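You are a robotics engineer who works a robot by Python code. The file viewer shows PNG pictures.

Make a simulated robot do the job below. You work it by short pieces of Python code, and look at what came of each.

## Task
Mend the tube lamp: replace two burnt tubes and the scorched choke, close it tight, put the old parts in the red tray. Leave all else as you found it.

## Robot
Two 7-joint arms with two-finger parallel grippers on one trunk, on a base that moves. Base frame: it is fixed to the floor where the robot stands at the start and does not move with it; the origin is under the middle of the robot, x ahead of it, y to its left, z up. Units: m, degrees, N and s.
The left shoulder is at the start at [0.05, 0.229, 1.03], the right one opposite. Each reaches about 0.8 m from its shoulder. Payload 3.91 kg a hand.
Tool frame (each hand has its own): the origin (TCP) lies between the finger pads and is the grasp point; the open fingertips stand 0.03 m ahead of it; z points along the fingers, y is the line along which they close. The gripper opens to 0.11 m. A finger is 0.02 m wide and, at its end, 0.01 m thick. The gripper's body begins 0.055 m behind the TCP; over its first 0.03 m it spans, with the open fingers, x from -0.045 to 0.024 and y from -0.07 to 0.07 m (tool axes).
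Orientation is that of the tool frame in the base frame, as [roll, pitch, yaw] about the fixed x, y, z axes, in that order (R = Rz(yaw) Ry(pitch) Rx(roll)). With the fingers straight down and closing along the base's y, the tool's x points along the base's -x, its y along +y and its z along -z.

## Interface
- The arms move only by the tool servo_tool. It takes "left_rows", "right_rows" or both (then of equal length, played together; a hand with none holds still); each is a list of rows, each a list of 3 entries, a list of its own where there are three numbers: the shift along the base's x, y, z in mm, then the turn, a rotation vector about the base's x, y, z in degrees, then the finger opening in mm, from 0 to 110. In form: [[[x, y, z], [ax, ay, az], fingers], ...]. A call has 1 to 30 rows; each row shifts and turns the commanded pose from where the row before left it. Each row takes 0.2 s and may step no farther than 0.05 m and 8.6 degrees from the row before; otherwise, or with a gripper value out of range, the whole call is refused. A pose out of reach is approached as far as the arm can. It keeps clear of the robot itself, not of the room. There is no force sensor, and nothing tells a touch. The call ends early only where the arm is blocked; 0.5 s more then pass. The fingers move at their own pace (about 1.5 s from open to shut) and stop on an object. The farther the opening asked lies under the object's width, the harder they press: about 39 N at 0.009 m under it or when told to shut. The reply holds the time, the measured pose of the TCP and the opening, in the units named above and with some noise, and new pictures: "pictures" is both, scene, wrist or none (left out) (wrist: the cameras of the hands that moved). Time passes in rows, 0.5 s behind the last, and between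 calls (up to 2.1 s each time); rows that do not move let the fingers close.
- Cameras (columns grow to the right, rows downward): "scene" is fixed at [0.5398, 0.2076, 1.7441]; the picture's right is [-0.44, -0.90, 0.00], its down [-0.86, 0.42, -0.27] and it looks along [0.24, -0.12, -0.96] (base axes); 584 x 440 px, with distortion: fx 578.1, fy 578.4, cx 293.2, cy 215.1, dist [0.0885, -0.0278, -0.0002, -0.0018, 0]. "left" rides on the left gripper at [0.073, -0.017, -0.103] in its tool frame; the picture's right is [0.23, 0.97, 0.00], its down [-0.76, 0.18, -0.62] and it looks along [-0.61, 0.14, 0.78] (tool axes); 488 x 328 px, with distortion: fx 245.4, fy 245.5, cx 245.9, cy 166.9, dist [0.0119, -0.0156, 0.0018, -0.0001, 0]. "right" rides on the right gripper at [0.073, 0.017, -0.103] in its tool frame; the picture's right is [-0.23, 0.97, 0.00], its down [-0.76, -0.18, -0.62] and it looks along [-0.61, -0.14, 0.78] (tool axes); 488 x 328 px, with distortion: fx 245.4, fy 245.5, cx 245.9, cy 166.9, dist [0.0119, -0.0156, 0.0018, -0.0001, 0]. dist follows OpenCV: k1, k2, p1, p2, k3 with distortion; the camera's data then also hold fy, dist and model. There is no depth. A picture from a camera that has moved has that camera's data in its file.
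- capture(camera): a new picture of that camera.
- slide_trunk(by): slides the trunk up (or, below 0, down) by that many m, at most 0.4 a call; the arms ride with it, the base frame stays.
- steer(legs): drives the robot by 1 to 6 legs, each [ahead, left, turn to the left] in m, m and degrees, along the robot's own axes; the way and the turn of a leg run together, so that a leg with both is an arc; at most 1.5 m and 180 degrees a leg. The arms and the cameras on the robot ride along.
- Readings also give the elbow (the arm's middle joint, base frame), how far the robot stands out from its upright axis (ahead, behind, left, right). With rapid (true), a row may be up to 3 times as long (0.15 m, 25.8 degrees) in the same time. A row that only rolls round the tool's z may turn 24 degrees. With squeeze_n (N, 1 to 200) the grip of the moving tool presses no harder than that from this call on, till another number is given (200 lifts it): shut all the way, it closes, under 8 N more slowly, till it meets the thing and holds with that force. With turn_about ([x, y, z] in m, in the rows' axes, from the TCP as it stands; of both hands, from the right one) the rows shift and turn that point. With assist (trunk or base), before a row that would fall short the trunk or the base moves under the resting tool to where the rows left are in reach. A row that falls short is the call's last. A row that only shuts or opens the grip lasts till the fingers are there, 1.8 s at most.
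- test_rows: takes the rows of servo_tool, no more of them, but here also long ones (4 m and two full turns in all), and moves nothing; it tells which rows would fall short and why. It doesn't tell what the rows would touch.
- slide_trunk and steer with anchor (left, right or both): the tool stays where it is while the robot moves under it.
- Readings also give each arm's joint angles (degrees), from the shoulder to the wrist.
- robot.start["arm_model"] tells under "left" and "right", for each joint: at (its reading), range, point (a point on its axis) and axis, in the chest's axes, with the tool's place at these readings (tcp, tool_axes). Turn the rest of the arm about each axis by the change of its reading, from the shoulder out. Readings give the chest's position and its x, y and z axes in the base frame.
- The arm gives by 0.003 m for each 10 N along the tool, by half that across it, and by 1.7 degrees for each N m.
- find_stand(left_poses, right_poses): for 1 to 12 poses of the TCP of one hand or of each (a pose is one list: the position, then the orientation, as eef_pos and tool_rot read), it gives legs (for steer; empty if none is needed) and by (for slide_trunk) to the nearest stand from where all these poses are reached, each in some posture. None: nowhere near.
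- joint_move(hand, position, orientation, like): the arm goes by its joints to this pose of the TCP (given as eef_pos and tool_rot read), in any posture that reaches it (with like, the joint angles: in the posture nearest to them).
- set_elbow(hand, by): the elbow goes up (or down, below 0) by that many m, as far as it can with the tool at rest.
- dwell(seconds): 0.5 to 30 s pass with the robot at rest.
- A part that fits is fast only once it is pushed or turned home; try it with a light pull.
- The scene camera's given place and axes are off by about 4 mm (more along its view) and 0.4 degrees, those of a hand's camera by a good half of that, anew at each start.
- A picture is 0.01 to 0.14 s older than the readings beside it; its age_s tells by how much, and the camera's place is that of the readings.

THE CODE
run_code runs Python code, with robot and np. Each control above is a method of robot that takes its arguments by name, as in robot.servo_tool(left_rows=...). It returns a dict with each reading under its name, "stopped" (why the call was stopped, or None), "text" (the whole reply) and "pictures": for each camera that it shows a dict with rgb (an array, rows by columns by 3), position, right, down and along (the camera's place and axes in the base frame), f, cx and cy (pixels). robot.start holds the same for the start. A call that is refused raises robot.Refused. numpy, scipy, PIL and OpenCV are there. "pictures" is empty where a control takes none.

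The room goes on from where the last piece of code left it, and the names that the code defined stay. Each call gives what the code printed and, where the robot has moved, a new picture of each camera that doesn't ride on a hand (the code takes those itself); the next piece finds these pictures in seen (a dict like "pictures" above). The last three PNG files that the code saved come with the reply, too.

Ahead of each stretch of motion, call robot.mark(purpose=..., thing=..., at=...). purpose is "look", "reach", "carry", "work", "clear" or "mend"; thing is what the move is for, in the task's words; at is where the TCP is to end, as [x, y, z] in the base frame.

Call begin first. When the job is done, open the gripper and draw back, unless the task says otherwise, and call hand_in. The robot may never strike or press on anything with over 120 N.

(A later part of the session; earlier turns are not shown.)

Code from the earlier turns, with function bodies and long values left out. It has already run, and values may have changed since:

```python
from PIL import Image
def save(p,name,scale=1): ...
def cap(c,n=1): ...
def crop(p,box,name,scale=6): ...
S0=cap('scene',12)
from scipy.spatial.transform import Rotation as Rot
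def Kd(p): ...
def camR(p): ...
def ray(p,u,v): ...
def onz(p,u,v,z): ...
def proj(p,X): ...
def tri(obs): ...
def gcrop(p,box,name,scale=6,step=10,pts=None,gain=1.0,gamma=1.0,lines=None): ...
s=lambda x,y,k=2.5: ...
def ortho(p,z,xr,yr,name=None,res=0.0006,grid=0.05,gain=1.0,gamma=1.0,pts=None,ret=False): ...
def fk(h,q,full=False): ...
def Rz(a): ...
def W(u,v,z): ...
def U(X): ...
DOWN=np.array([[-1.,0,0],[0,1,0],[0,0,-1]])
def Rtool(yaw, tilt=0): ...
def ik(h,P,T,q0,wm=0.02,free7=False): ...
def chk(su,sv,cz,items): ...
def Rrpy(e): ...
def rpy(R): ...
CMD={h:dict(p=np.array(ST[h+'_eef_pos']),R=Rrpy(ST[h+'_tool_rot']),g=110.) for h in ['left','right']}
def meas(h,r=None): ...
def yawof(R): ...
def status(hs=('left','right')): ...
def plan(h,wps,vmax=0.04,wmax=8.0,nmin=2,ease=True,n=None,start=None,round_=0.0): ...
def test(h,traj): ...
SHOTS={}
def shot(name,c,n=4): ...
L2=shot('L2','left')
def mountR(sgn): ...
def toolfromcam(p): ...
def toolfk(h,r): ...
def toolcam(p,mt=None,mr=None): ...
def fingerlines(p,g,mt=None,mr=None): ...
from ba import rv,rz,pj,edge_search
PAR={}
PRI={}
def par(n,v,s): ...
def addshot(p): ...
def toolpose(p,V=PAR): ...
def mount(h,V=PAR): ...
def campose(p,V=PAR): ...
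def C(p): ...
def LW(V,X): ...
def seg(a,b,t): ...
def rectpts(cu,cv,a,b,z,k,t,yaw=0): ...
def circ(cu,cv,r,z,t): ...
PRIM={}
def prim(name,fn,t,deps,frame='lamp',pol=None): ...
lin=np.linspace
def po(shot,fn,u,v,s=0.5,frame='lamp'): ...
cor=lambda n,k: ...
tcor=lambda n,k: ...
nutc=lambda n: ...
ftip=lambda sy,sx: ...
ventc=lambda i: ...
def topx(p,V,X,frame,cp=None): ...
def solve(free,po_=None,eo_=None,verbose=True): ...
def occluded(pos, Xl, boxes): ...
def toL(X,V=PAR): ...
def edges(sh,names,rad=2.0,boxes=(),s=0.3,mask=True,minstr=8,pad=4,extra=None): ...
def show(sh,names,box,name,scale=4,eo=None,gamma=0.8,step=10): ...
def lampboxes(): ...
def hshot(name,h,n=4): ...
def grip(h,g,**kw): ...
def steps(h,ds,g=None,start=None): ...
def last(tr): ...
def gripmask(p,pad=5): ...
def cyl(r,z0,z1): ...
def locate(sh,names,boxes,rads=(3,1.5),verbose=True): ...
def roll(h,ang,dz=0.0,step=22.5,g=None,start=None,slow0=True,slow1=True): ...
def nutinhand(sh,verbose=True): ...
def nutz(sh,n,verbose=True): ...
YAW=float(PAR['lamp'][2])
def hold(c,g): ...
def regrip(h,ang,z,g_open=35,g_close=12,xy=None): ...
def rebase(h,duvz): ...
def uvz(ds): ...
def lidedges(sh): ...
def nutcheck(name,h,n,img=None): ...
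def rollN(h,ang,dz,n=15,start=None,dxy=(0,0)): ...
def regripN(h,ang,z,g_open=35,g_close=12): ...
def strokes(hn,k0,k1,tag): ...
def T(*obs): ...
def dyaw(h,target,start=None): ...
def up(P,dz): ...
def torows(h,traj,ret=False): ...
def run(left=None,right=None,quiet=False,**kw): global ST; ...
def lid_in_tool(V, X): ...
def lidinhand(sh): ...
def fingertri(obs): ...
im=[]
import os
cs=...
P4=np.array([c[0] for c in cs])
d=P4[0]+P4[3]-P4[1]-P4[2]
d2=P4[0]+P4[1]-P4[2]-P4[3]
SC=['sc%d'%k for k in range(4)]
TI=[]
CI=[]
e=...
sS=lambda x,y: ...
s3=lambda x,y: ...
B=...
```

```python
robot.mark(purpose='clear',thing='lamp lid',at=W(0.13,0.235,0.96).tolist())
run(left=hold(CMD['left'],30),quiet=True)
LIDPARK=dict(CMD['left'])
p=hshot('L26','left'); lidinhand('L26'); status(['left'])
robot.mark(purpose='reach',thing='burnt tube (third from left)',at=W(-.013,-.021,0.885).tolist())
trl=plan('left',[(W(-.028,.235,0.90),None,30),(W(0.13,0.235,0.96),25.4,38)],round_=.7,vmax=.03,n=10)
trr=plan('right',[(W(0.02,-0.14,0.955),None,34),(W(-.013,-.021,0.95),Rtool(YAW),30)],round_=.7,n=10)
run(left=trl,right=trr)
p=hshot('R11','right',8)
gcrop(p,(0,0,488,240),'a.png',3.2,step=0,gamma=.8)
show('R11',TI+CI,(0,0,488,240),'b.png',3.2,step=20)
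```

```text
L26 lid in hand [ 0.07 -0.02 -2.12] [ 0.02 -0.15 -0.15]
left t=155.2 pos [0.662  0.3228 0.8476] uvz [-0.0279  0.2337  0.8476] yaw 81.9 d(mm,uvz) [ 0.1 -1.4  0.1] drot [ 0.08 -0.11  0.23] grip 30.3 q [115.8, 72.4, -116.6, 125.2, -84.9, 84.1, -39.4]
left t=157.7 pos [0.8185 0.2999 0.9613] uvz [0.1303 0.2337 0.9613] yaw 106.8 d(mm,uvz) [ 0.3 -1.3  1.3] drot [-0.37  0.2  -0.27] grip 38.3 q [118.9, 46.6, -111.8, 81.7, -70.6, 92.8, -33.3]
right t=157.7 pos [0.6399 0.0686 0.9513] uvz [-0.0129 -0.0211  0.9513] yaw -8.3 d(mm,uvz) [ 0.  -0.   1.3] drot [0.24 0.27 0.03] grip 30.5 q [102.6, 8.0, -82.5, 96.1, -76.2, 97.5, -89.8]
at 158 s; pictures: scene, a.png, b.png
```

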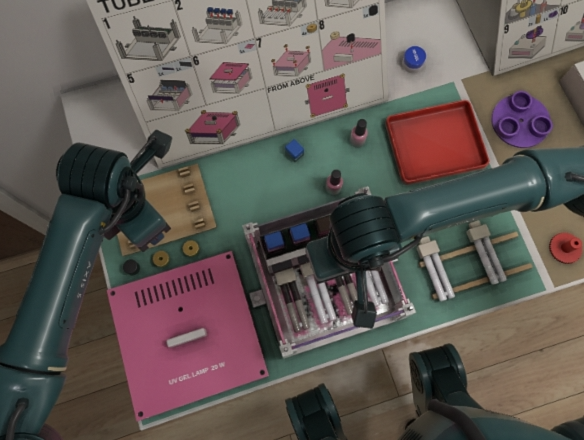

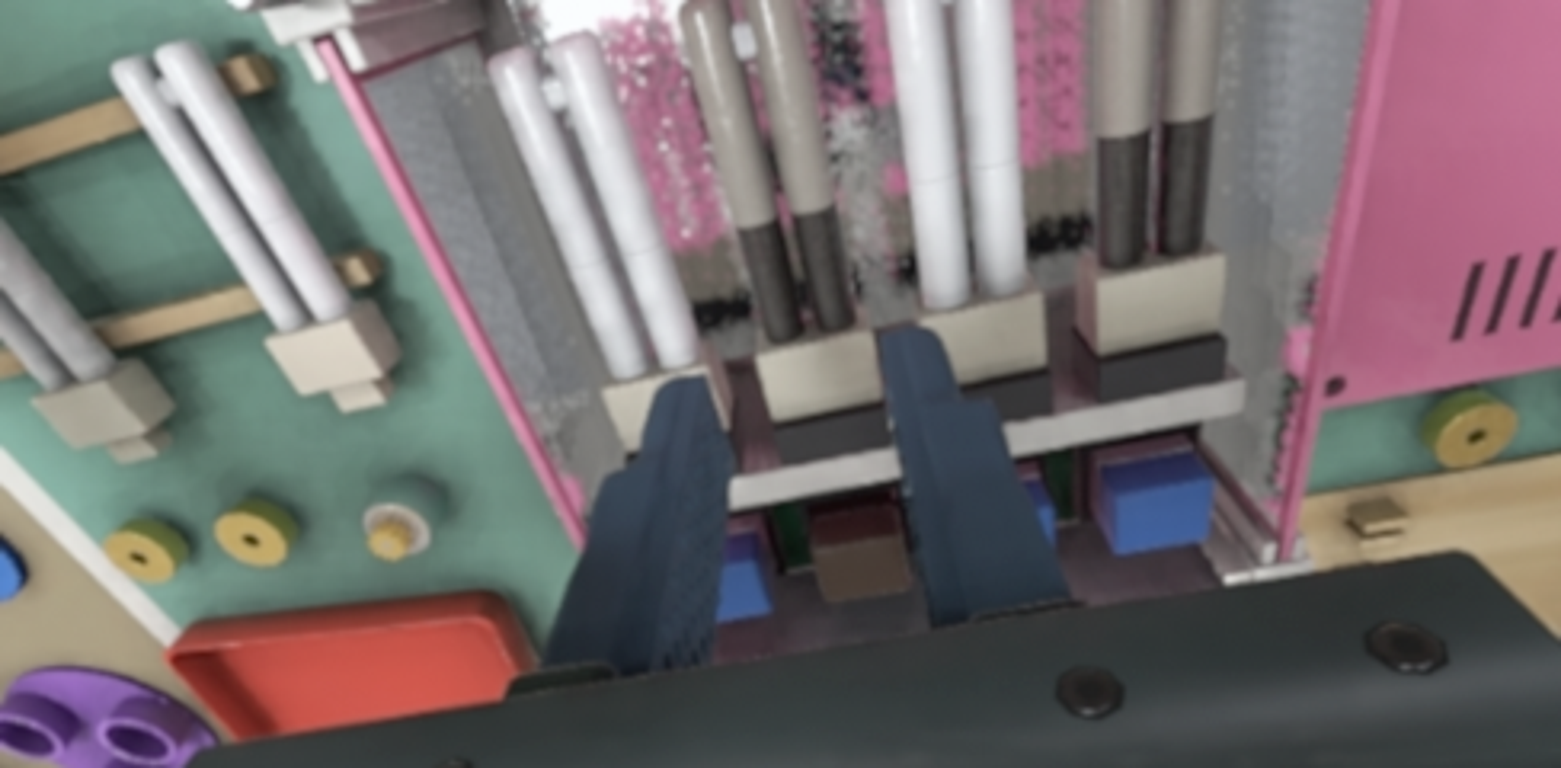

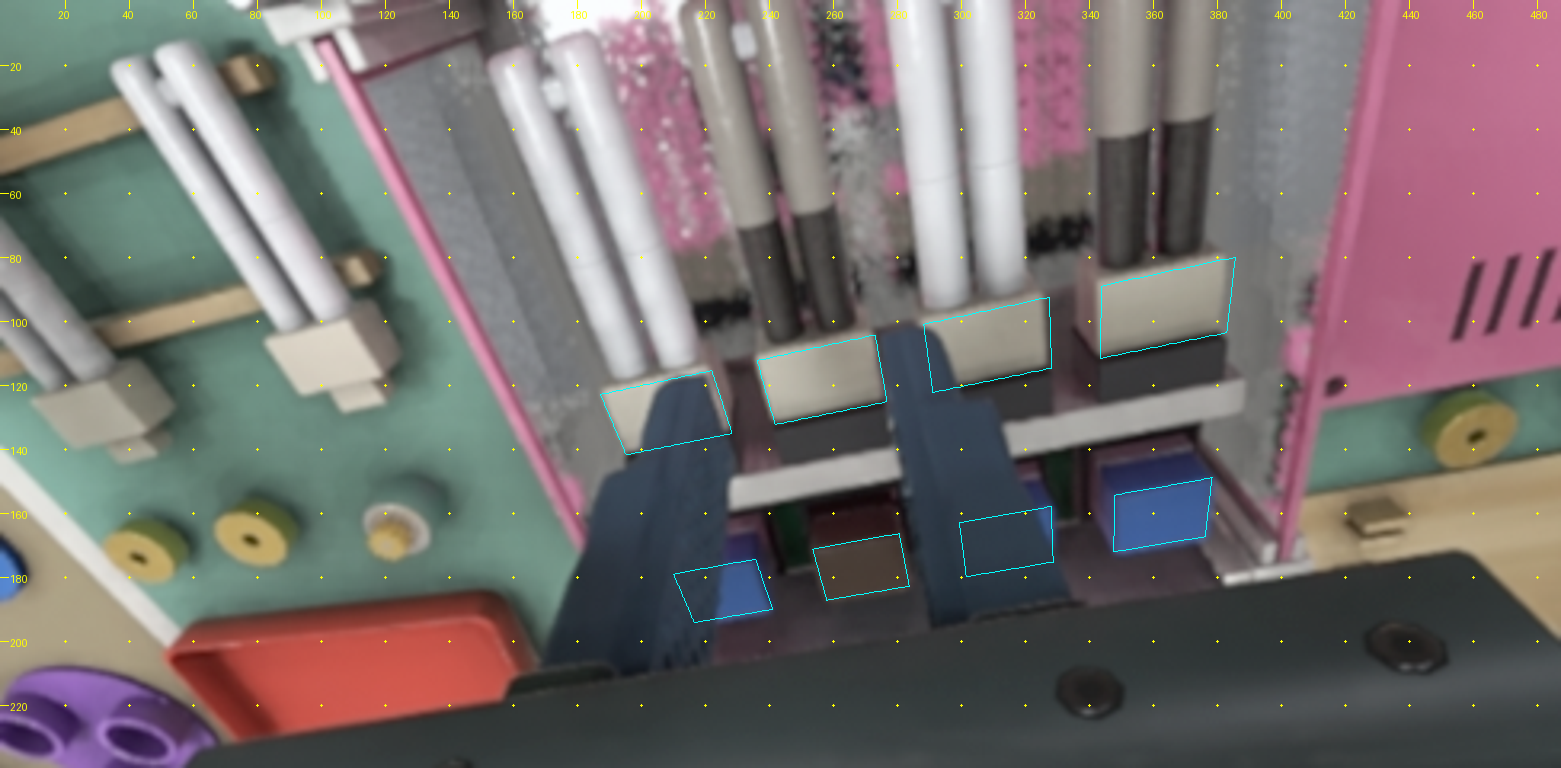

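```python
# tube geometry: base half length, half width, half height; plug length, half width, half height; glass radius, half spacing, glass length
par('tg',[.0094,.015,.010,.010,.008,.005,.0052,.0068,.072],[.001,.001,.003,.003,.002,.002,.001,.001,.004])
def tubeX(V,key,X,frame):
    q=V[key]; Y=np.asarray(X,float)@rv(q[3:]).T
    return (Y@DOWN.T if frame=='tool' else Y)+q[:3]
def tubeprims(key,sh,frame='lamp',parts=('top','plug','glass','side')):
    p=SHOTS[sh]; q=PAR[key]
    cam=(mount(p['cam'])[0]-q[:3])@DOWN if frame=='tool' else toL(campose(p)[0])-q[:3]
    cam=cam@rv(q[3:]); names=[]; g=PAR['tg']
    def add(n,f,t):
        n='%s_%s_%s'%(key,sh,n); prim(n,lambda V,t,f=f:tubeX(V,key,f(V['tg'],t),frame),t,[key],frame); names.append(n)
    if 'top' in parts:
        for k in range(4): add('b%d'%k,lambda g,t,k=k:rectpts(0,0,g[0],g[1],g[2],k,t),lin(.15,.85,5))
    if 'side' in parts:
        for sy in (1,-1):
            if cam[1]*sy>g[1]+.01:
                add('sb%d'%sy,lambda g,t,sy=sy:seg([-g[0],sy*g[1],-g[2]],[g[0],sy*g[1],-g[2]],t),lin(.2,.8,4))
    if 'plug' in parts:
        add('p2',lambda g,t:seg([g[0]+g[3],-g[4],g[5]],[g[0]+g[3],g[4],g[5]],t),lin(.2,.8,4))
        for sy in (1,-1): add('p%d'%sy,lambda g,t,sy=sy:seg([g[0],sy*g[4],g[5]],[g[0]+g[3],sy*g[4],g[5]],t),lin(.6,.85,2))
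    if 'glass' in parts:
        for sy in (1,-1):
            d=np.array([cam[1]-sy*g[7],cam[2]]); D=np.linalg.norm(d); a0=np.arctan2(d[1],d[0]); da=np.arccos(g[6]/D)
            for sg in (1,-1):
                a=a0+sg*da
                add('g%d%d'%(sy,sg),lambda g,t,sy=sy,a=a:seg([-g[0],sy*g[7]+g[6]*np.cos(a),g[6]*np.sin(a)],[-g[0]-g[8],sy*g[7]+g[6]*np.cos(a),g[6]*np.sin(a)],t),lin(.1,.85,8))
    if 'end' in parts:
        for sy in (1,-1):
            add('e%d'%sy,lambda g,t,sy=sy:seg([-g[0]-g[8],sy*g[7]-.002,(g[6] if cam[0]>-g[0]-g[8] else -g[6])*.8],[-g[0]-g[8],sy*g[7]+.002,(g[6] if cam[0]>-g[0]-g[8] else -g[6])*.8],t),[.5])
    return names
for i in range(4): par('T%d'%(i+1),[.0091,(1.5-i)*.042,.861,0,0,0],[.002,.002,.004,.3,.5,.5])
par('N1',[-.011,-.174,.8157,0,0,0],[.002,.002,.003,.3,.3,2]);par('N2',[-.011,-.2618,.8157,0,0,0],[.002,.002,.003,.3,.3,2])
par('wall',[.037,0,.005,.086,.875],[.005,.001,.002,.005,.01])
WL=[]
for k in range(4): prim('wall%d'%k,lambda V,t,k=k:rectpts(*V['wall'],k,t),np.r_[lin(.05,.42,9),lin(.58,.95,9)] if k%2==0 else [.3,.7],['wall']); WL.append('wall%d'%k)
print('wall',T(('S2',265.7,259.3),('R11',388.3,129.5)),T(('S2',268,265.3),('R11',388,118.5)))
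X=T(('S2',265.7,259.3),('R11',388.3,129.5))[0]; PAR['wall'][3]=X[1];PAR['wall'][4]=X[2]; PAR['wall'][0]=X[0]-.005
INB=[([-.104,.09,.8],[.104,.104,.887]),([-.104,-.104,.8],[.104,-.09,.887]),([.09,-.104,.8],[.104,.104,.887]),([-.104,-.104,.86],[-.09,.104,.887])]
def fitall(rad,verbose):
    global EI
    EI=[]
    for sh in ('S2','R11'):
        for i in range(4): EI+=edges(sh,tubeprims('T%d'%(i+1),sh,parts=('top','glass','end')),rad=rad,pad=2)
        EI+=edges(sh,CI+WL,rad=rad,pad=2)
    for sh in ('S0','R0','R1','R11','R6','R9'):
        for k in ('N1','N2'): EI+=edges(sh,tubeprims(k,sh,parts=('top','plug','glass','side','end')),rad=rad,boxes=INB,pad=2)
    for sh in ('R6','R9'): EI+=edges(sh,['mat3'],rad=rad)
    return solve(['tg','T1','T2','T3','T4','N1','N2','cin','wall','sR11','sR6','sR9'],[],EI,verbose)
fitall(2.5,False);fitall(1.5,False);fitall(1.2,True)
nm=[n for n in PRIM if '_R11_' in n]
show('R11',nm+CI+WL,(0,0,420,200),'a.png',3.8,EI,step=0)
show('R9',[n for n in PRIM if '_R9_' in n],(120,0,300,100),'b.png',6,EI,step=0)
```

```text
wall (array([0.0422, 0.0837, 0.8735]), [array([-0.,  0.]), array([-0.1,  0.1])]) (array([0.0326, 0.083 , 0.872 ]), [array([-0.,  0.]), array([-0. ,  0.1])])
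tg [0.0097 0.0148 0.0083 0.0102 0.0079 0.0044 0.0055 0.0069 0.0744] +- [0.     0.     0.0001 0.0001 0.     0.0002 0.     0.     0.0001]
T1 [ 0.0094  0.063   0.8603 -0.1755 -0.7687 -0.186 ] +- [0.0001 0.0001 0.0005 0.2709 0.3432 0.1369]
T2 [ 0.0096  0.0211  0.8602 -0.0435 -0.0119  0.1307] +- [0.0002 0.0001 0.0005 0.2897 0.412  0.1078]
T3 [ 0.009  -0.0209  0.8612  0.0328 -0.3729 -0.1553] +- [0.0002 0.0001 0.0006 0.2887 0.4382 0.116 ]
T4 [ 0.0103 -0.0635  0.8584 -0.0465 -0.2149  0.2352] +- [0.0002 0.0002 0.0006 0.2907 0.4428 0.1642]
N1 [-0.0111 -0.1739  0.8178  0.1304  0.2856  0.0713] +- [0.0001 0.0001 0.0001 0.2318 0.1507 0.0854]
N2 [-0.011  -0.2619  0.8174 -0.3289  0.0232  0.113 ] +- [0.0001 0.0001 0.0002 0.2241 0.1923 0.097 ]
cin [ 0.0671 -0.0001  0.0421  0.0108  0.0126  0.8792] +- [0.0002 0.0001 0.0001 0.0001 0.0001 0.0004]
wall [0.0371 0.     0.0051 0.0838 0.8725] +- [0.0001 0.0002 0.0001 0.0002 0.0005]
sR11 [ 0.0006  0.0001 -0.0004  0.0753  0.0609 -0.0261] +- [0.0002 0.0001 0.0003 0.0536 0.0676 0.0282]
sR6 [ 0.001  -0.0003 -0.0002  0.0263 -0.0167 -0.0049] +- [0.0001 0.0001 0.0003 0.078  0.0788 0.074 ]
sR9 [ 0.0009  0.0002 -0.0008  0.0404 -0.0206  0.0067] +- [0.0001 0.0001 0.0002 0.0629 0.0731 0.0508]
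rms 1.2025418811555009
at 158 s; pictures: a.png, b.png
```

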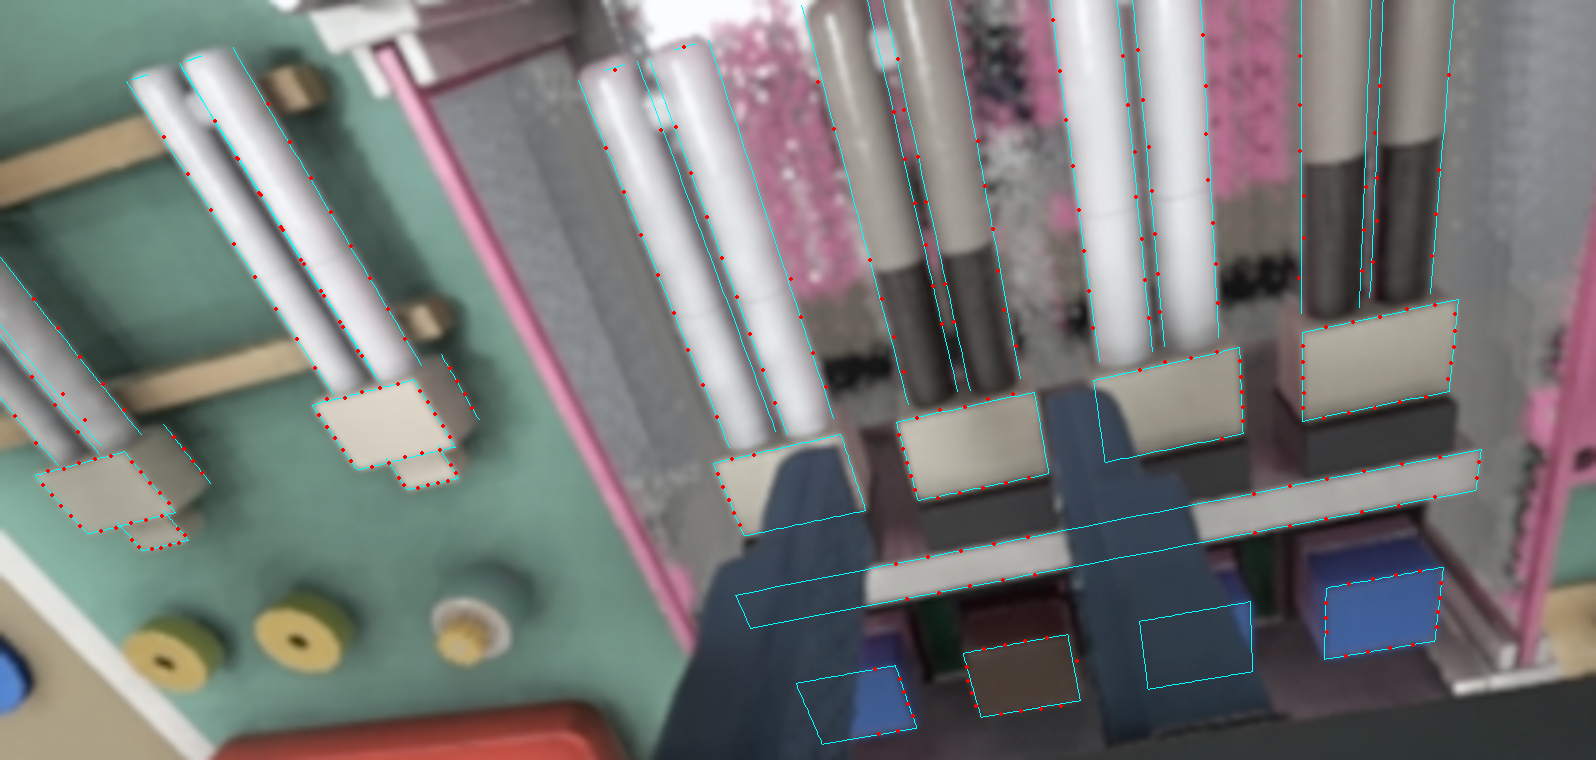

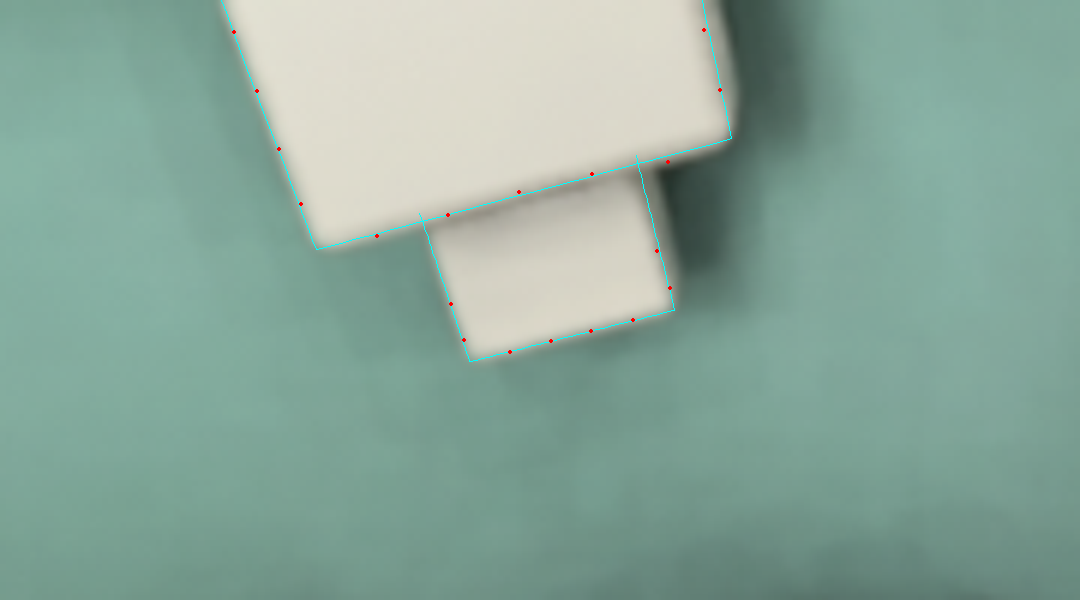

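```python
par('trail',[-.033,-.089,-.245,.004,.085,.812],[.005,.005,.005,.002,.005,.005])
TR=[]
for j in (0,1):
    for k in range(4): prim('tr%d_%d'%(j,k),lambda V,t,j=j,k=k:rectpts(V['trail'][j],*V['trail'][2:],k,t),np.r_[lin(.03,.27,5),lin(.58,.78,5)] if k==0 else np.r_[lin(.22,.42,5),lin(.73,.97,5)] if k==2 else [.5],['trail']); TR.append('tr%d_%d'%(j,k))
print(T(('S0',516.5,233.3),('R1',164.7,41.5)),T(('S0',531,264.8),('R0',233.2,151)))
PAR['trail'][0]=T(('S0',516.5,233.3),('R1',164.7,41.5))[0][0];PAR['trail'][1]=T(('S0',531,264.8),('R0',233.2,151))[0][0]
for rad in (2,1.3):
    e=sum([edges(sh,TR,rad=rad) for sh in ('S0','R0','R1','R11')],[]); solve(['trail'],[],e)
show('R11',TR,(0,0,160,140),'b.png',5,e)
t,R=toolpose(SHOTS['R11']); print(U(t)-U(CMD['right']['p']),Rot.from_matrix(R@CMD['right']['R'].T).as_rotvec(degrees=True))
rebase('right',[0,0,0.8])
TZ=0.8860; TU=-0.0125
tr=plan('right',[(W(TU,-.021,0.897),None,30)],vmax=.025)
tr+=steps('right',[[0,0,z] for z in (-6,-3.5,-1.5)],start=last(tr))
run(right=tr)
p=hshot('R12','right',8)
def fitin(sh,tubes,rads=(2.5,1.3),extra=()):
    for rad in rads:
        e=edges(sh,WL+CI+list(extra),rad=rad,pad=2)
        for k in tubes: e+=edges(sh,tubeprims(k,sh,parts=('top','glass')),rad=rad,pad=2)
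        solve(['s'+sh],[],e,verbose=False)
    p=SHOTS[sh]; t,R=toolpose(p)
    print(sh,'n',sum(len(o['t']) for o in e),'tool uvz',U(t),'vs cmd mm',np.round(Rz(-YAW)@(t-p['cmd']['p'])*1000,2),np.round(Rot.from_matrix(R@p['cmd']['R'].T).as_rotvec(degrees=True),2))
    return e
e=fitin('R12',['T1','T2','T3','T4'])
show('R12',[n for n in PRIM if '_R12_' in n]+WL+CI,(60,0,460,230),'a.png',3.9,e,step=0)
```

```text
(array([-0.0291, -0.3267,  0.8041]), [array([0., 0.]), array([0., 0.])]) (array([-0.0851, -0.3248,  0.8093]), [array([-0.1,  0.1]), array([-0.1,  0. ])])
trail [-0.03   -0.085  -0.2456  0.004   0.0849  0.8104] +- [0.0001 0.0001 0.0002 0.     0.0002 0.0001]
rms 1.4930417995235845
trail [-0.03   -0.085  -0.2452  0.004   0.0847  0.8105] +- [0.0001 0.0001 0.0002 0.     0.0002 0.0001]
rms 0.637376197391891
[ 0.0006 -0.0004  0.0008] [0.2819 0.3091 0.0076]
right t=159.4 pos [0.6398 0.0676 0.8858] uvz [-0.0129 -0.0221  0.8858] yaw -8.3 d(mm,uvz) [-0.4 -1.1 -0.2] drot [0.24 0.27 0.03] grip 30.5 q [96.5, 8.7, -87.7, 99.4, -82.8, 91.9, -88.8]
R12 n 141 tool uvz [-0.0119 -0.0215  0.8849] vs cmd mm [ 0.58 -0.52 -1.13] [0.31 0.14 0.12]
at 159 s; pictures: scene, b.png, a.png
```

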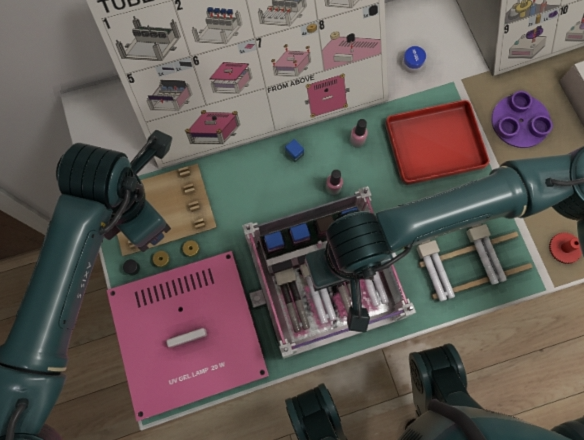

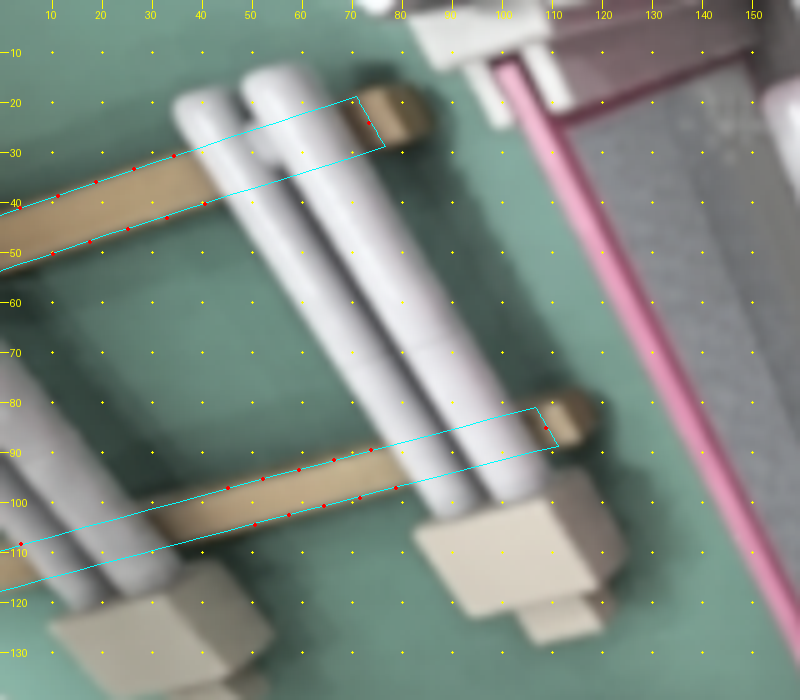

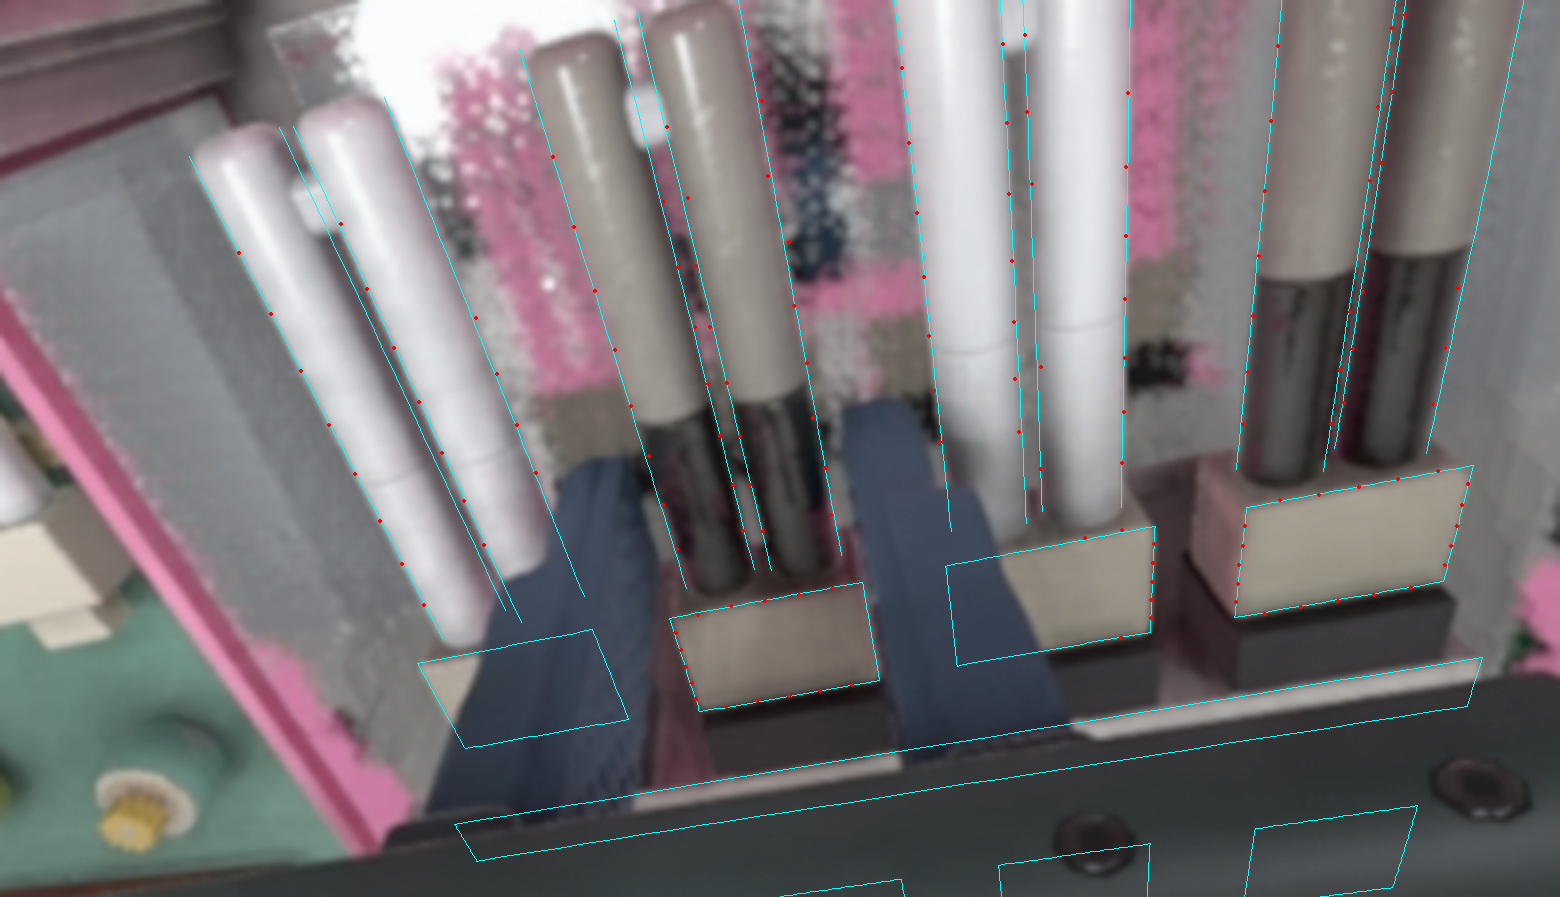

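```python
robot.mark(purpose='work',thing='burnt tube (third from left)',at=W(TU-.0135,-.021,TZ).tolist())
run(right=steps('right',uvz([[0,0.4,0]]),g=26)+steps('right',uvz([[0,0.4,0]]),g=0),squeeze_n=22)
T3_AT=dict(CMD['right'])
p=hshot('R13','right',8); e=fitin('R13',['T1','T2','T4'])
par('HT',[-.0215,0,.025,0,0,0],[.004,.002,.004,2,3,3])
def tubeinhand(sh,parts=('top','glass','end'),rads=(3,1.5,1.2),key='HT'):
    for rad in rads:
        e=edges(sh,tubeprims(key,sh,'tool',parts),rad=rad,pad=1); solve([key],[],e,verbose=False)
    q=PAR[key]; t,R=toolpose(SHOTS[sh]); X=toL(t+R@q[:3]); Rw=Rz(-PAR['lamp'][2])@R@DOWN@rv(q[3:])
    print(sh,'tube in hand',np.round(q[:3]*1000,2),np.round(q[3:],2),'| lamp frame',X,np.round(Rot.from_matrix(Rw).as_rotvec(degrees=True),2)); return e
e=tubeinhand('R13')
run(right=steps('right',uvz([[-x,0,0] for x in (1.5,2,2.5,3,3,1.5)])))
p=hshot('R14','right',8); e=fitin('R14',['T1','T2','T4']); e+=tubeinhand('R14')
show('R14',[n for n in PRIM if '_R14_' in n]+WL+CI,(60,0,460,230),'a.png',3.9,e,step=0)
gcrop(p,(190,110,330,220),'b.png',8,gamma=.6)
```

```text
right t=160.5 pos [0.6404 0.0697 0.8857] uvz [-0.0126 -0.0199  0.8857] yaw -8.3 d(mm,uvz) [-0.2  0.7 -0.3] drot [0.34 0.25 0.03] grip 24.1 q [96.6, 8.7, -87.6, 99.4, -82.8, 92.0, -88.7]
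R13 n 107 tool uvz [-0.0119 -0.0212  0.8857] vs cmd mm [ 0.56 -0.66 -0.29] [0.36 0.18 0.1 ]
R13 tube in hand [-21.42   0.02  25.27] [-1.28  0.83 -0.57] | lamp frame [ 0.0095 -0.021   0.8604] [-0.95  1.06 -0.47]
right t=162.0 pos [0.627  0.0697 0.886 ] uvz [-0.0258 -0.0218  0.886 ] yaw -8.3 d(mm,uvz) [ 0.1 -1.3 -0. ] drot [0.33 0.15 0.03] grip 24.1 q [96.6, 8.9, -87.5, 102.2, -82.6, 91.8, -86.0]
R14 n 98 tool uvz [-0.0261 -0.0216  0.8851] vs cmd mm [-0.13 -1.14 -0.9 ] [0.36 0.12 0.15]
R14 tube in hand [-21.67  -0.03  25.58] [-1.88  0.89 -0.61] | lamp frame [-0.0045 -0.0215  0.8595] [-1.54  1.05 -0.45]
at 162 s; pictures: scene, a.png, b.png
```

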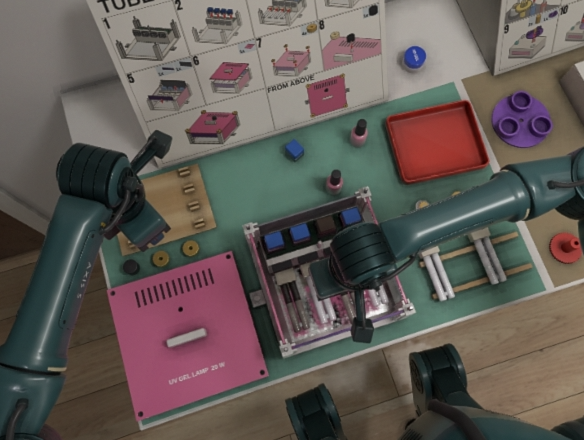

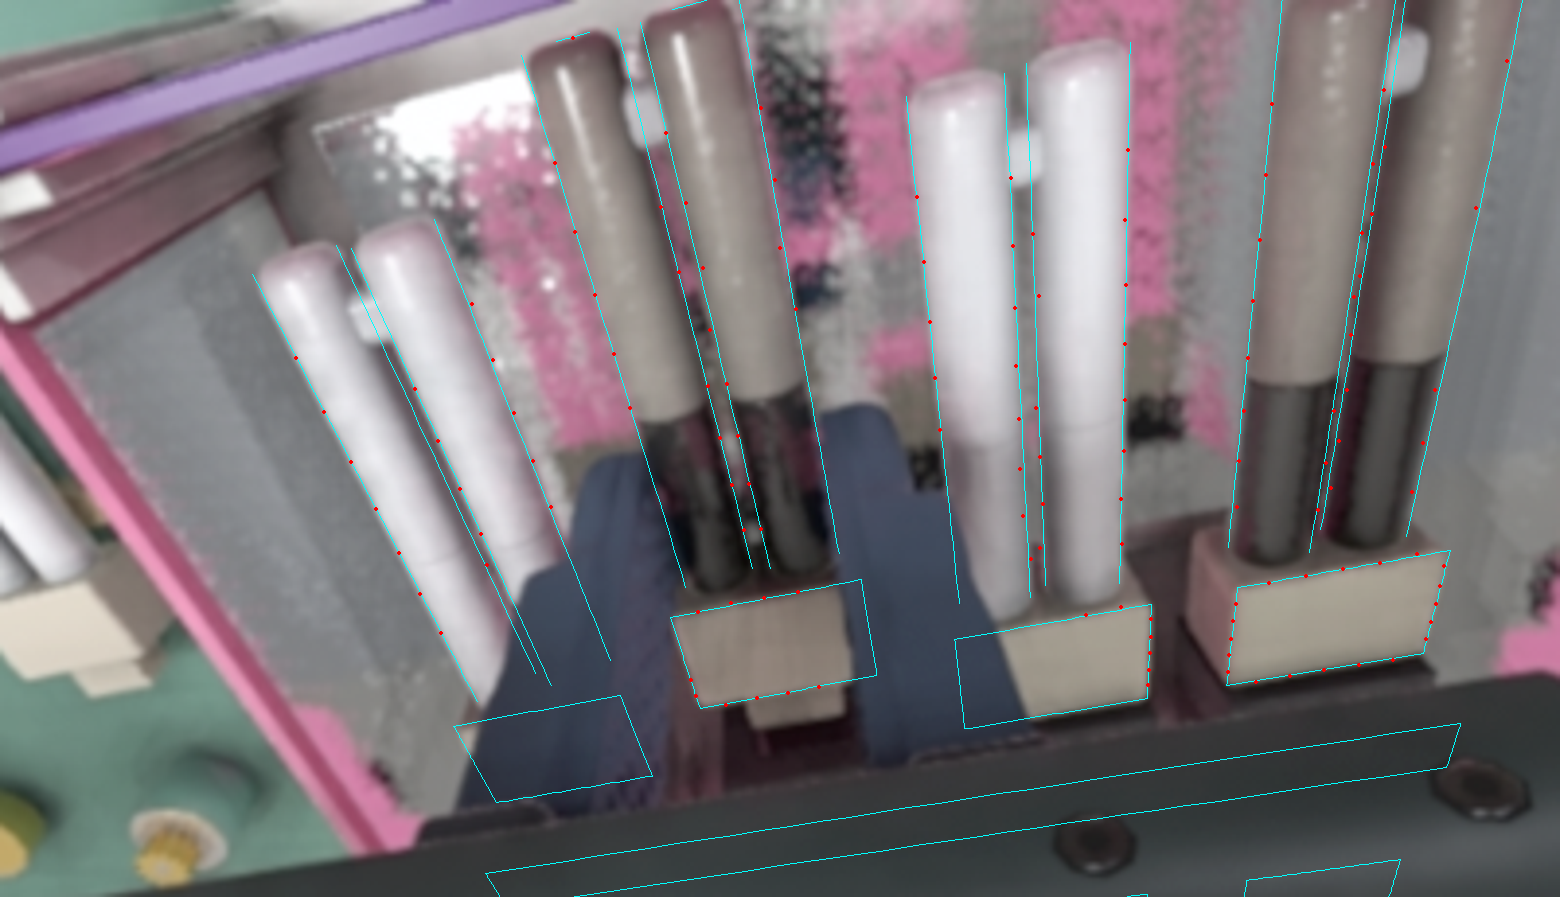

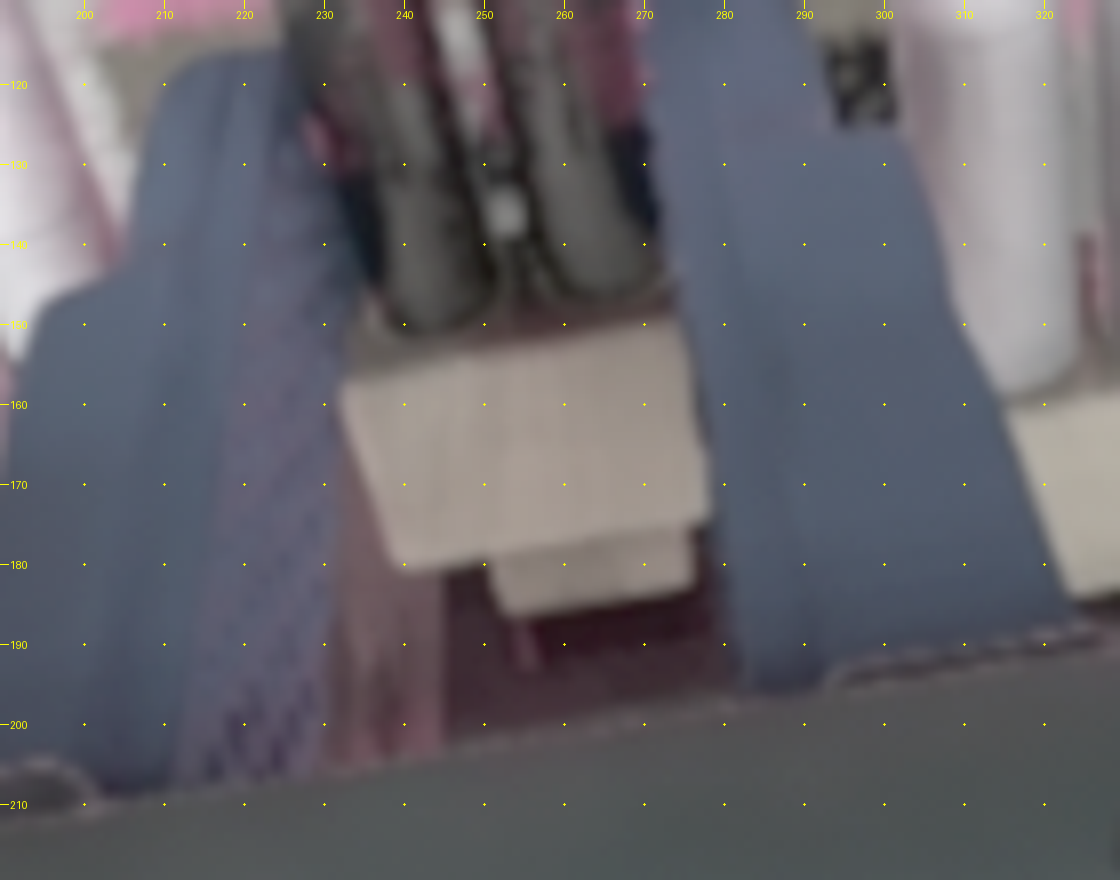

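```python
par('tray',[.162,-.258,.060,.074,.819,-5],[.01,.01,.01,.01,.005,5])
par('trayf',[.055,.069,.803],[.01,.01,.003])
TY=[]
for k in range(4): prim('ty%d'%k,lambda V,t,k=k:rectpts(*V['tray'][:5],k,t,V['tray'][5]),lin(.15,.85,10),['tray']); TY.append('ty%d'%k)
for k in range(4): prim('tf%d'%k,lambda V,t,k=k:rectpts(*V['tray'][:2],*V['trayf'],k,t,V['tray'][5]),lin(.15,.85,10),['tray'])
for rad in (3,1.5):
    e=edges('S0',['ty2','ty3'],rad=rad)+edges('R1',['ty1','ty2','ty3'],rad=rad)+edges('L2',['ty2'],rad=rad)+edges('R11',['ty3'],rad=rad)+edges('S0',['ty1'],rad=1.5)+edges('R11',['ty0','ty1'],rad=1.5)+edges('R1',['ty0'],rad=1.5)
    solve(['tray'],[],e)
TF=['tf%d'%k for k in range(4)]
show('R1',TY+TF,(190,105,315,205),'a.png',9,e,step=0,gamma=.7)
show('S0',TY+TF,(375,90,500,195),'b.png',9,e,step=0,gamma=.7)
gcrop(L2,(0,70,90,190),'c.png',8,gamma=.7)
```

```text
tray [ 0.1603 -0.2572  0.0616  0.0743  0.821  -5.4417] +- [0.0002 0.0001 0.0001 0.0001 0.0003 0.1298]
rms 2.021065452509635
tray [ 0.1603 -0.2573  0.0618  0.0743  0.8209 -5.6226] +- [0.0002 0.0001 0.0001 0.0001 0.0003 0.1229]
rms 0.9308609120076152
at 162 s; pictures: a.png, b.png, c.png
```

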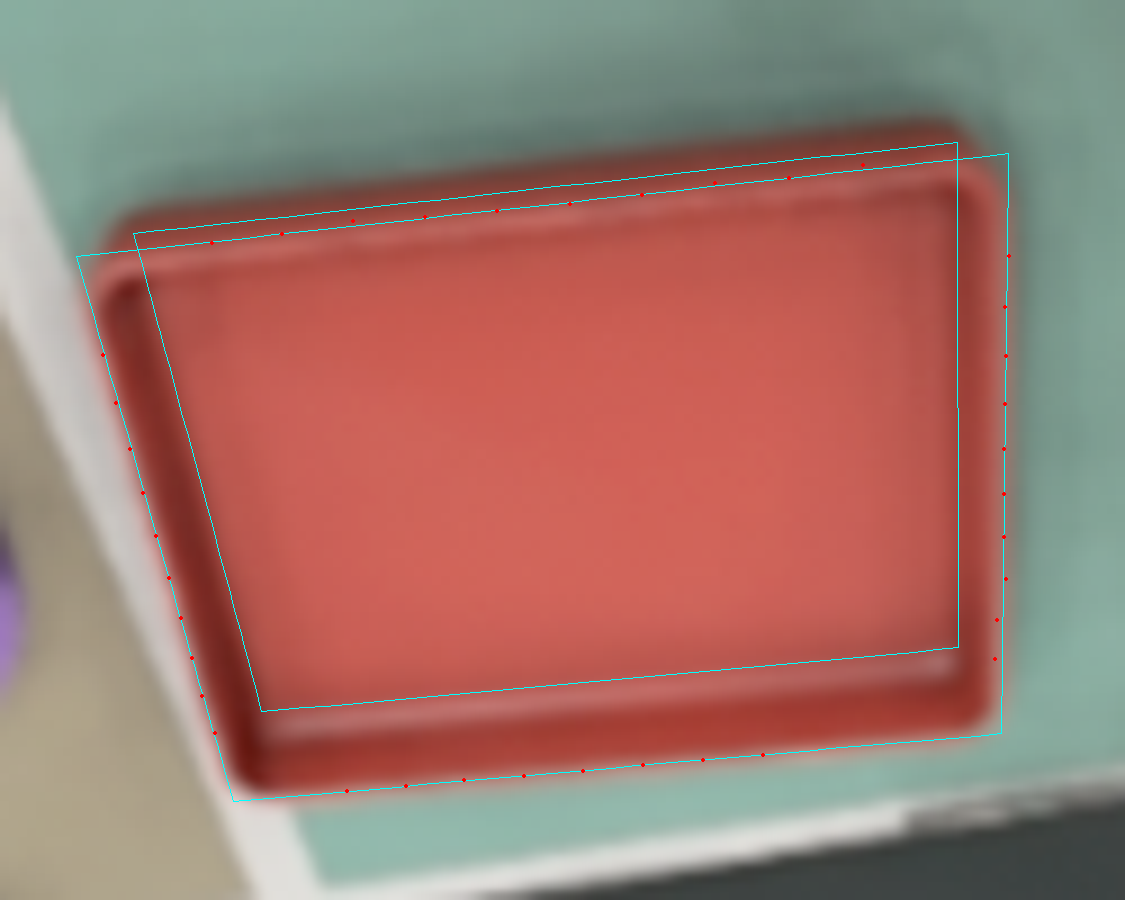

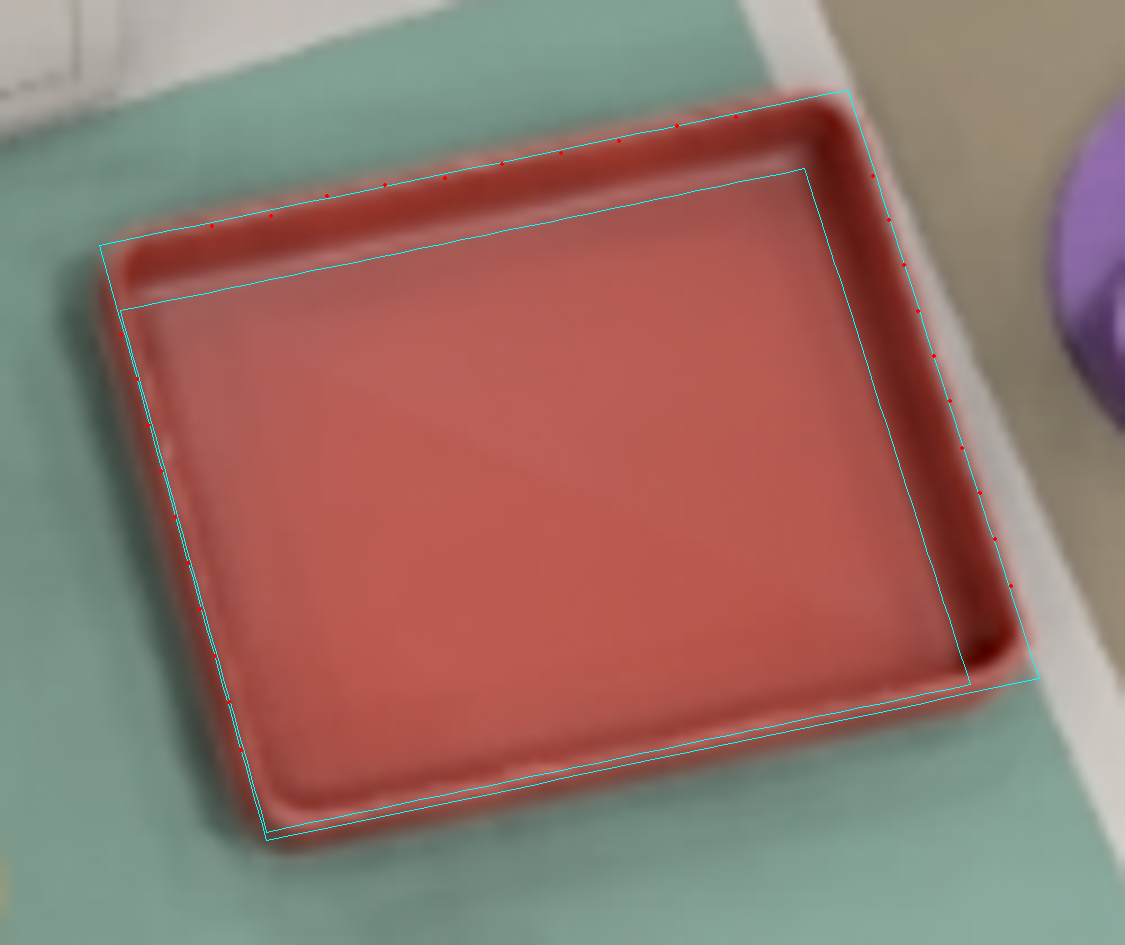

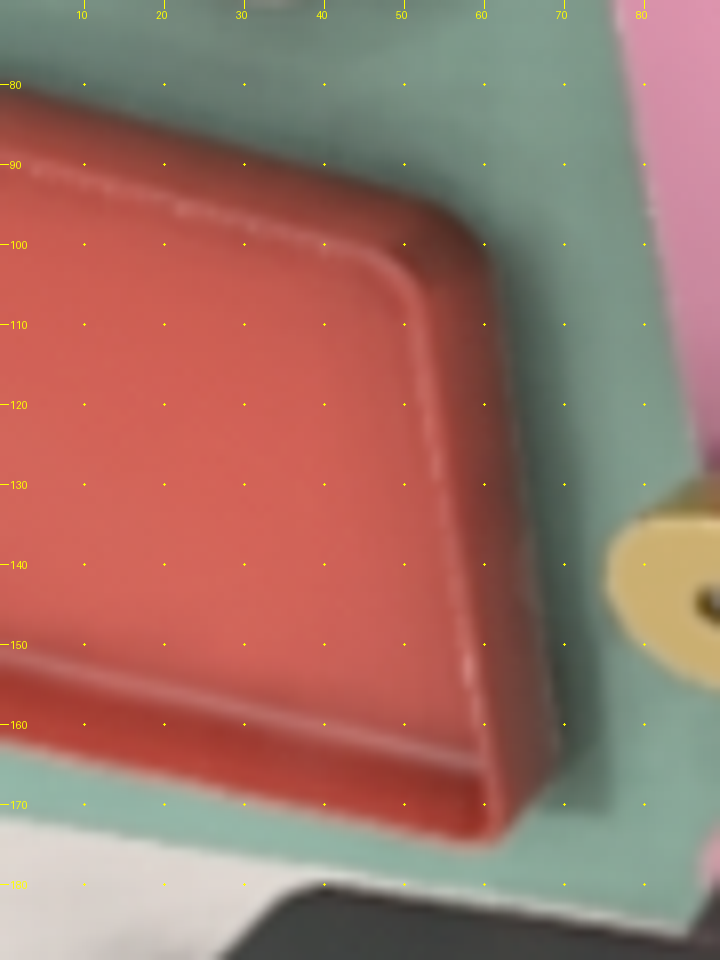

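```python
def TRAY(a,b,z):
    q=rz(PAR['tray'][5])@[a,b,0]; return W(PAR['tray'][0]+q[0],PAR['tray'][1]+q[1],z)
rebase('right',[0,-0.6,-0.6])
tgt=TRAY(.0105,-.036,.8378)
robot.mark(purpose='carry',thing='burnt tube (third from left)',at=tgt.tolist())
tr=steps('right',[[0,0,z] for z in (5,12,18,20)])
c=last(tr)
tr+=plan('right',[(up(c['p'],.015),None,None),(W(0.09,-0.18,0.955),-5.1,None),(up(tgt,.06),None,None),(up(tgt,.012),None,None)],start=c,vmax=.036,round_=.6)
tr+=steps('right',[[0,0,z] for z in (-6.5,-3.5,-2)],start=last(tr))
print(np.array([U(t[0]) for t in tr]))
run(right=tr)
p=hshot('R15','right',8); e=tubeinhand('R15')
show('R15',[n for n in PRIM if '_R15_' in n]+TY+TF,(60,0,460,230),'a.png',3.9,e,step=0)
S3=shot('S3','scene',8); gcrop(S3,(240,190,420,350),'b.png',6,gamma=.7)
```

```text
[[-0.026  -0.0211  0.8904]
 [-0.026  -0.0211  0.9024]
 [-0.026  -0.0211  0.9204]
 [-0.026  -0.0211  0.9404]
 [-0.0221 -0.0264  0.9515]
 [-0.0036 -0.0517  0.9553]
 [ 0.0171 -0.0802  0.9553]
 [ 0.0379 -0.1087  0.9552]
 [ 0.0587 -0.1371  0.9551]
 [ 0.0794 -0.1656  0.9548]
 [ 0.099  -0.1933  0.9481]
 [ 0.1173 -0.2203  0.9348]
 [ 0.1355 -0.2473  0.9213]
 [ 0.1537 -0.2742  0.9078]
 [ 0.1659 -0.2922  0.887 ]
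 [ 0.1672 -0.2941  0.8621]
 [ 0.1672 -0.2941  0.8498]
 [ 0.1672 -0.2941  0.8433]
 [ 0.1672 -0.2941  0.8398]
 [ 0.1672 -0.2941  0.8378]]
right t=166.2 pos [ 0.7785 -0.2271  0.8393] uvz [ 0.1671 -0.2935  0.8393] yaw -13.6 d(mm,uvz) [-0.1  0.5  1.5] drot [-0.07  0.12 -0.17] grip 24.1 q [90.0, 38.2, -89.2, 77.8, -90.3, 90.8, -134.9]
R15 tube in hand [-21.33   0.03  25.08] [-1.6   0.11 -0.32] | lamp frame [ 0.1881 -0.2958  0.814 ] [-1.7   0.16 -5.53]
at 166 s; pictures: scene, a.png, b.png
```

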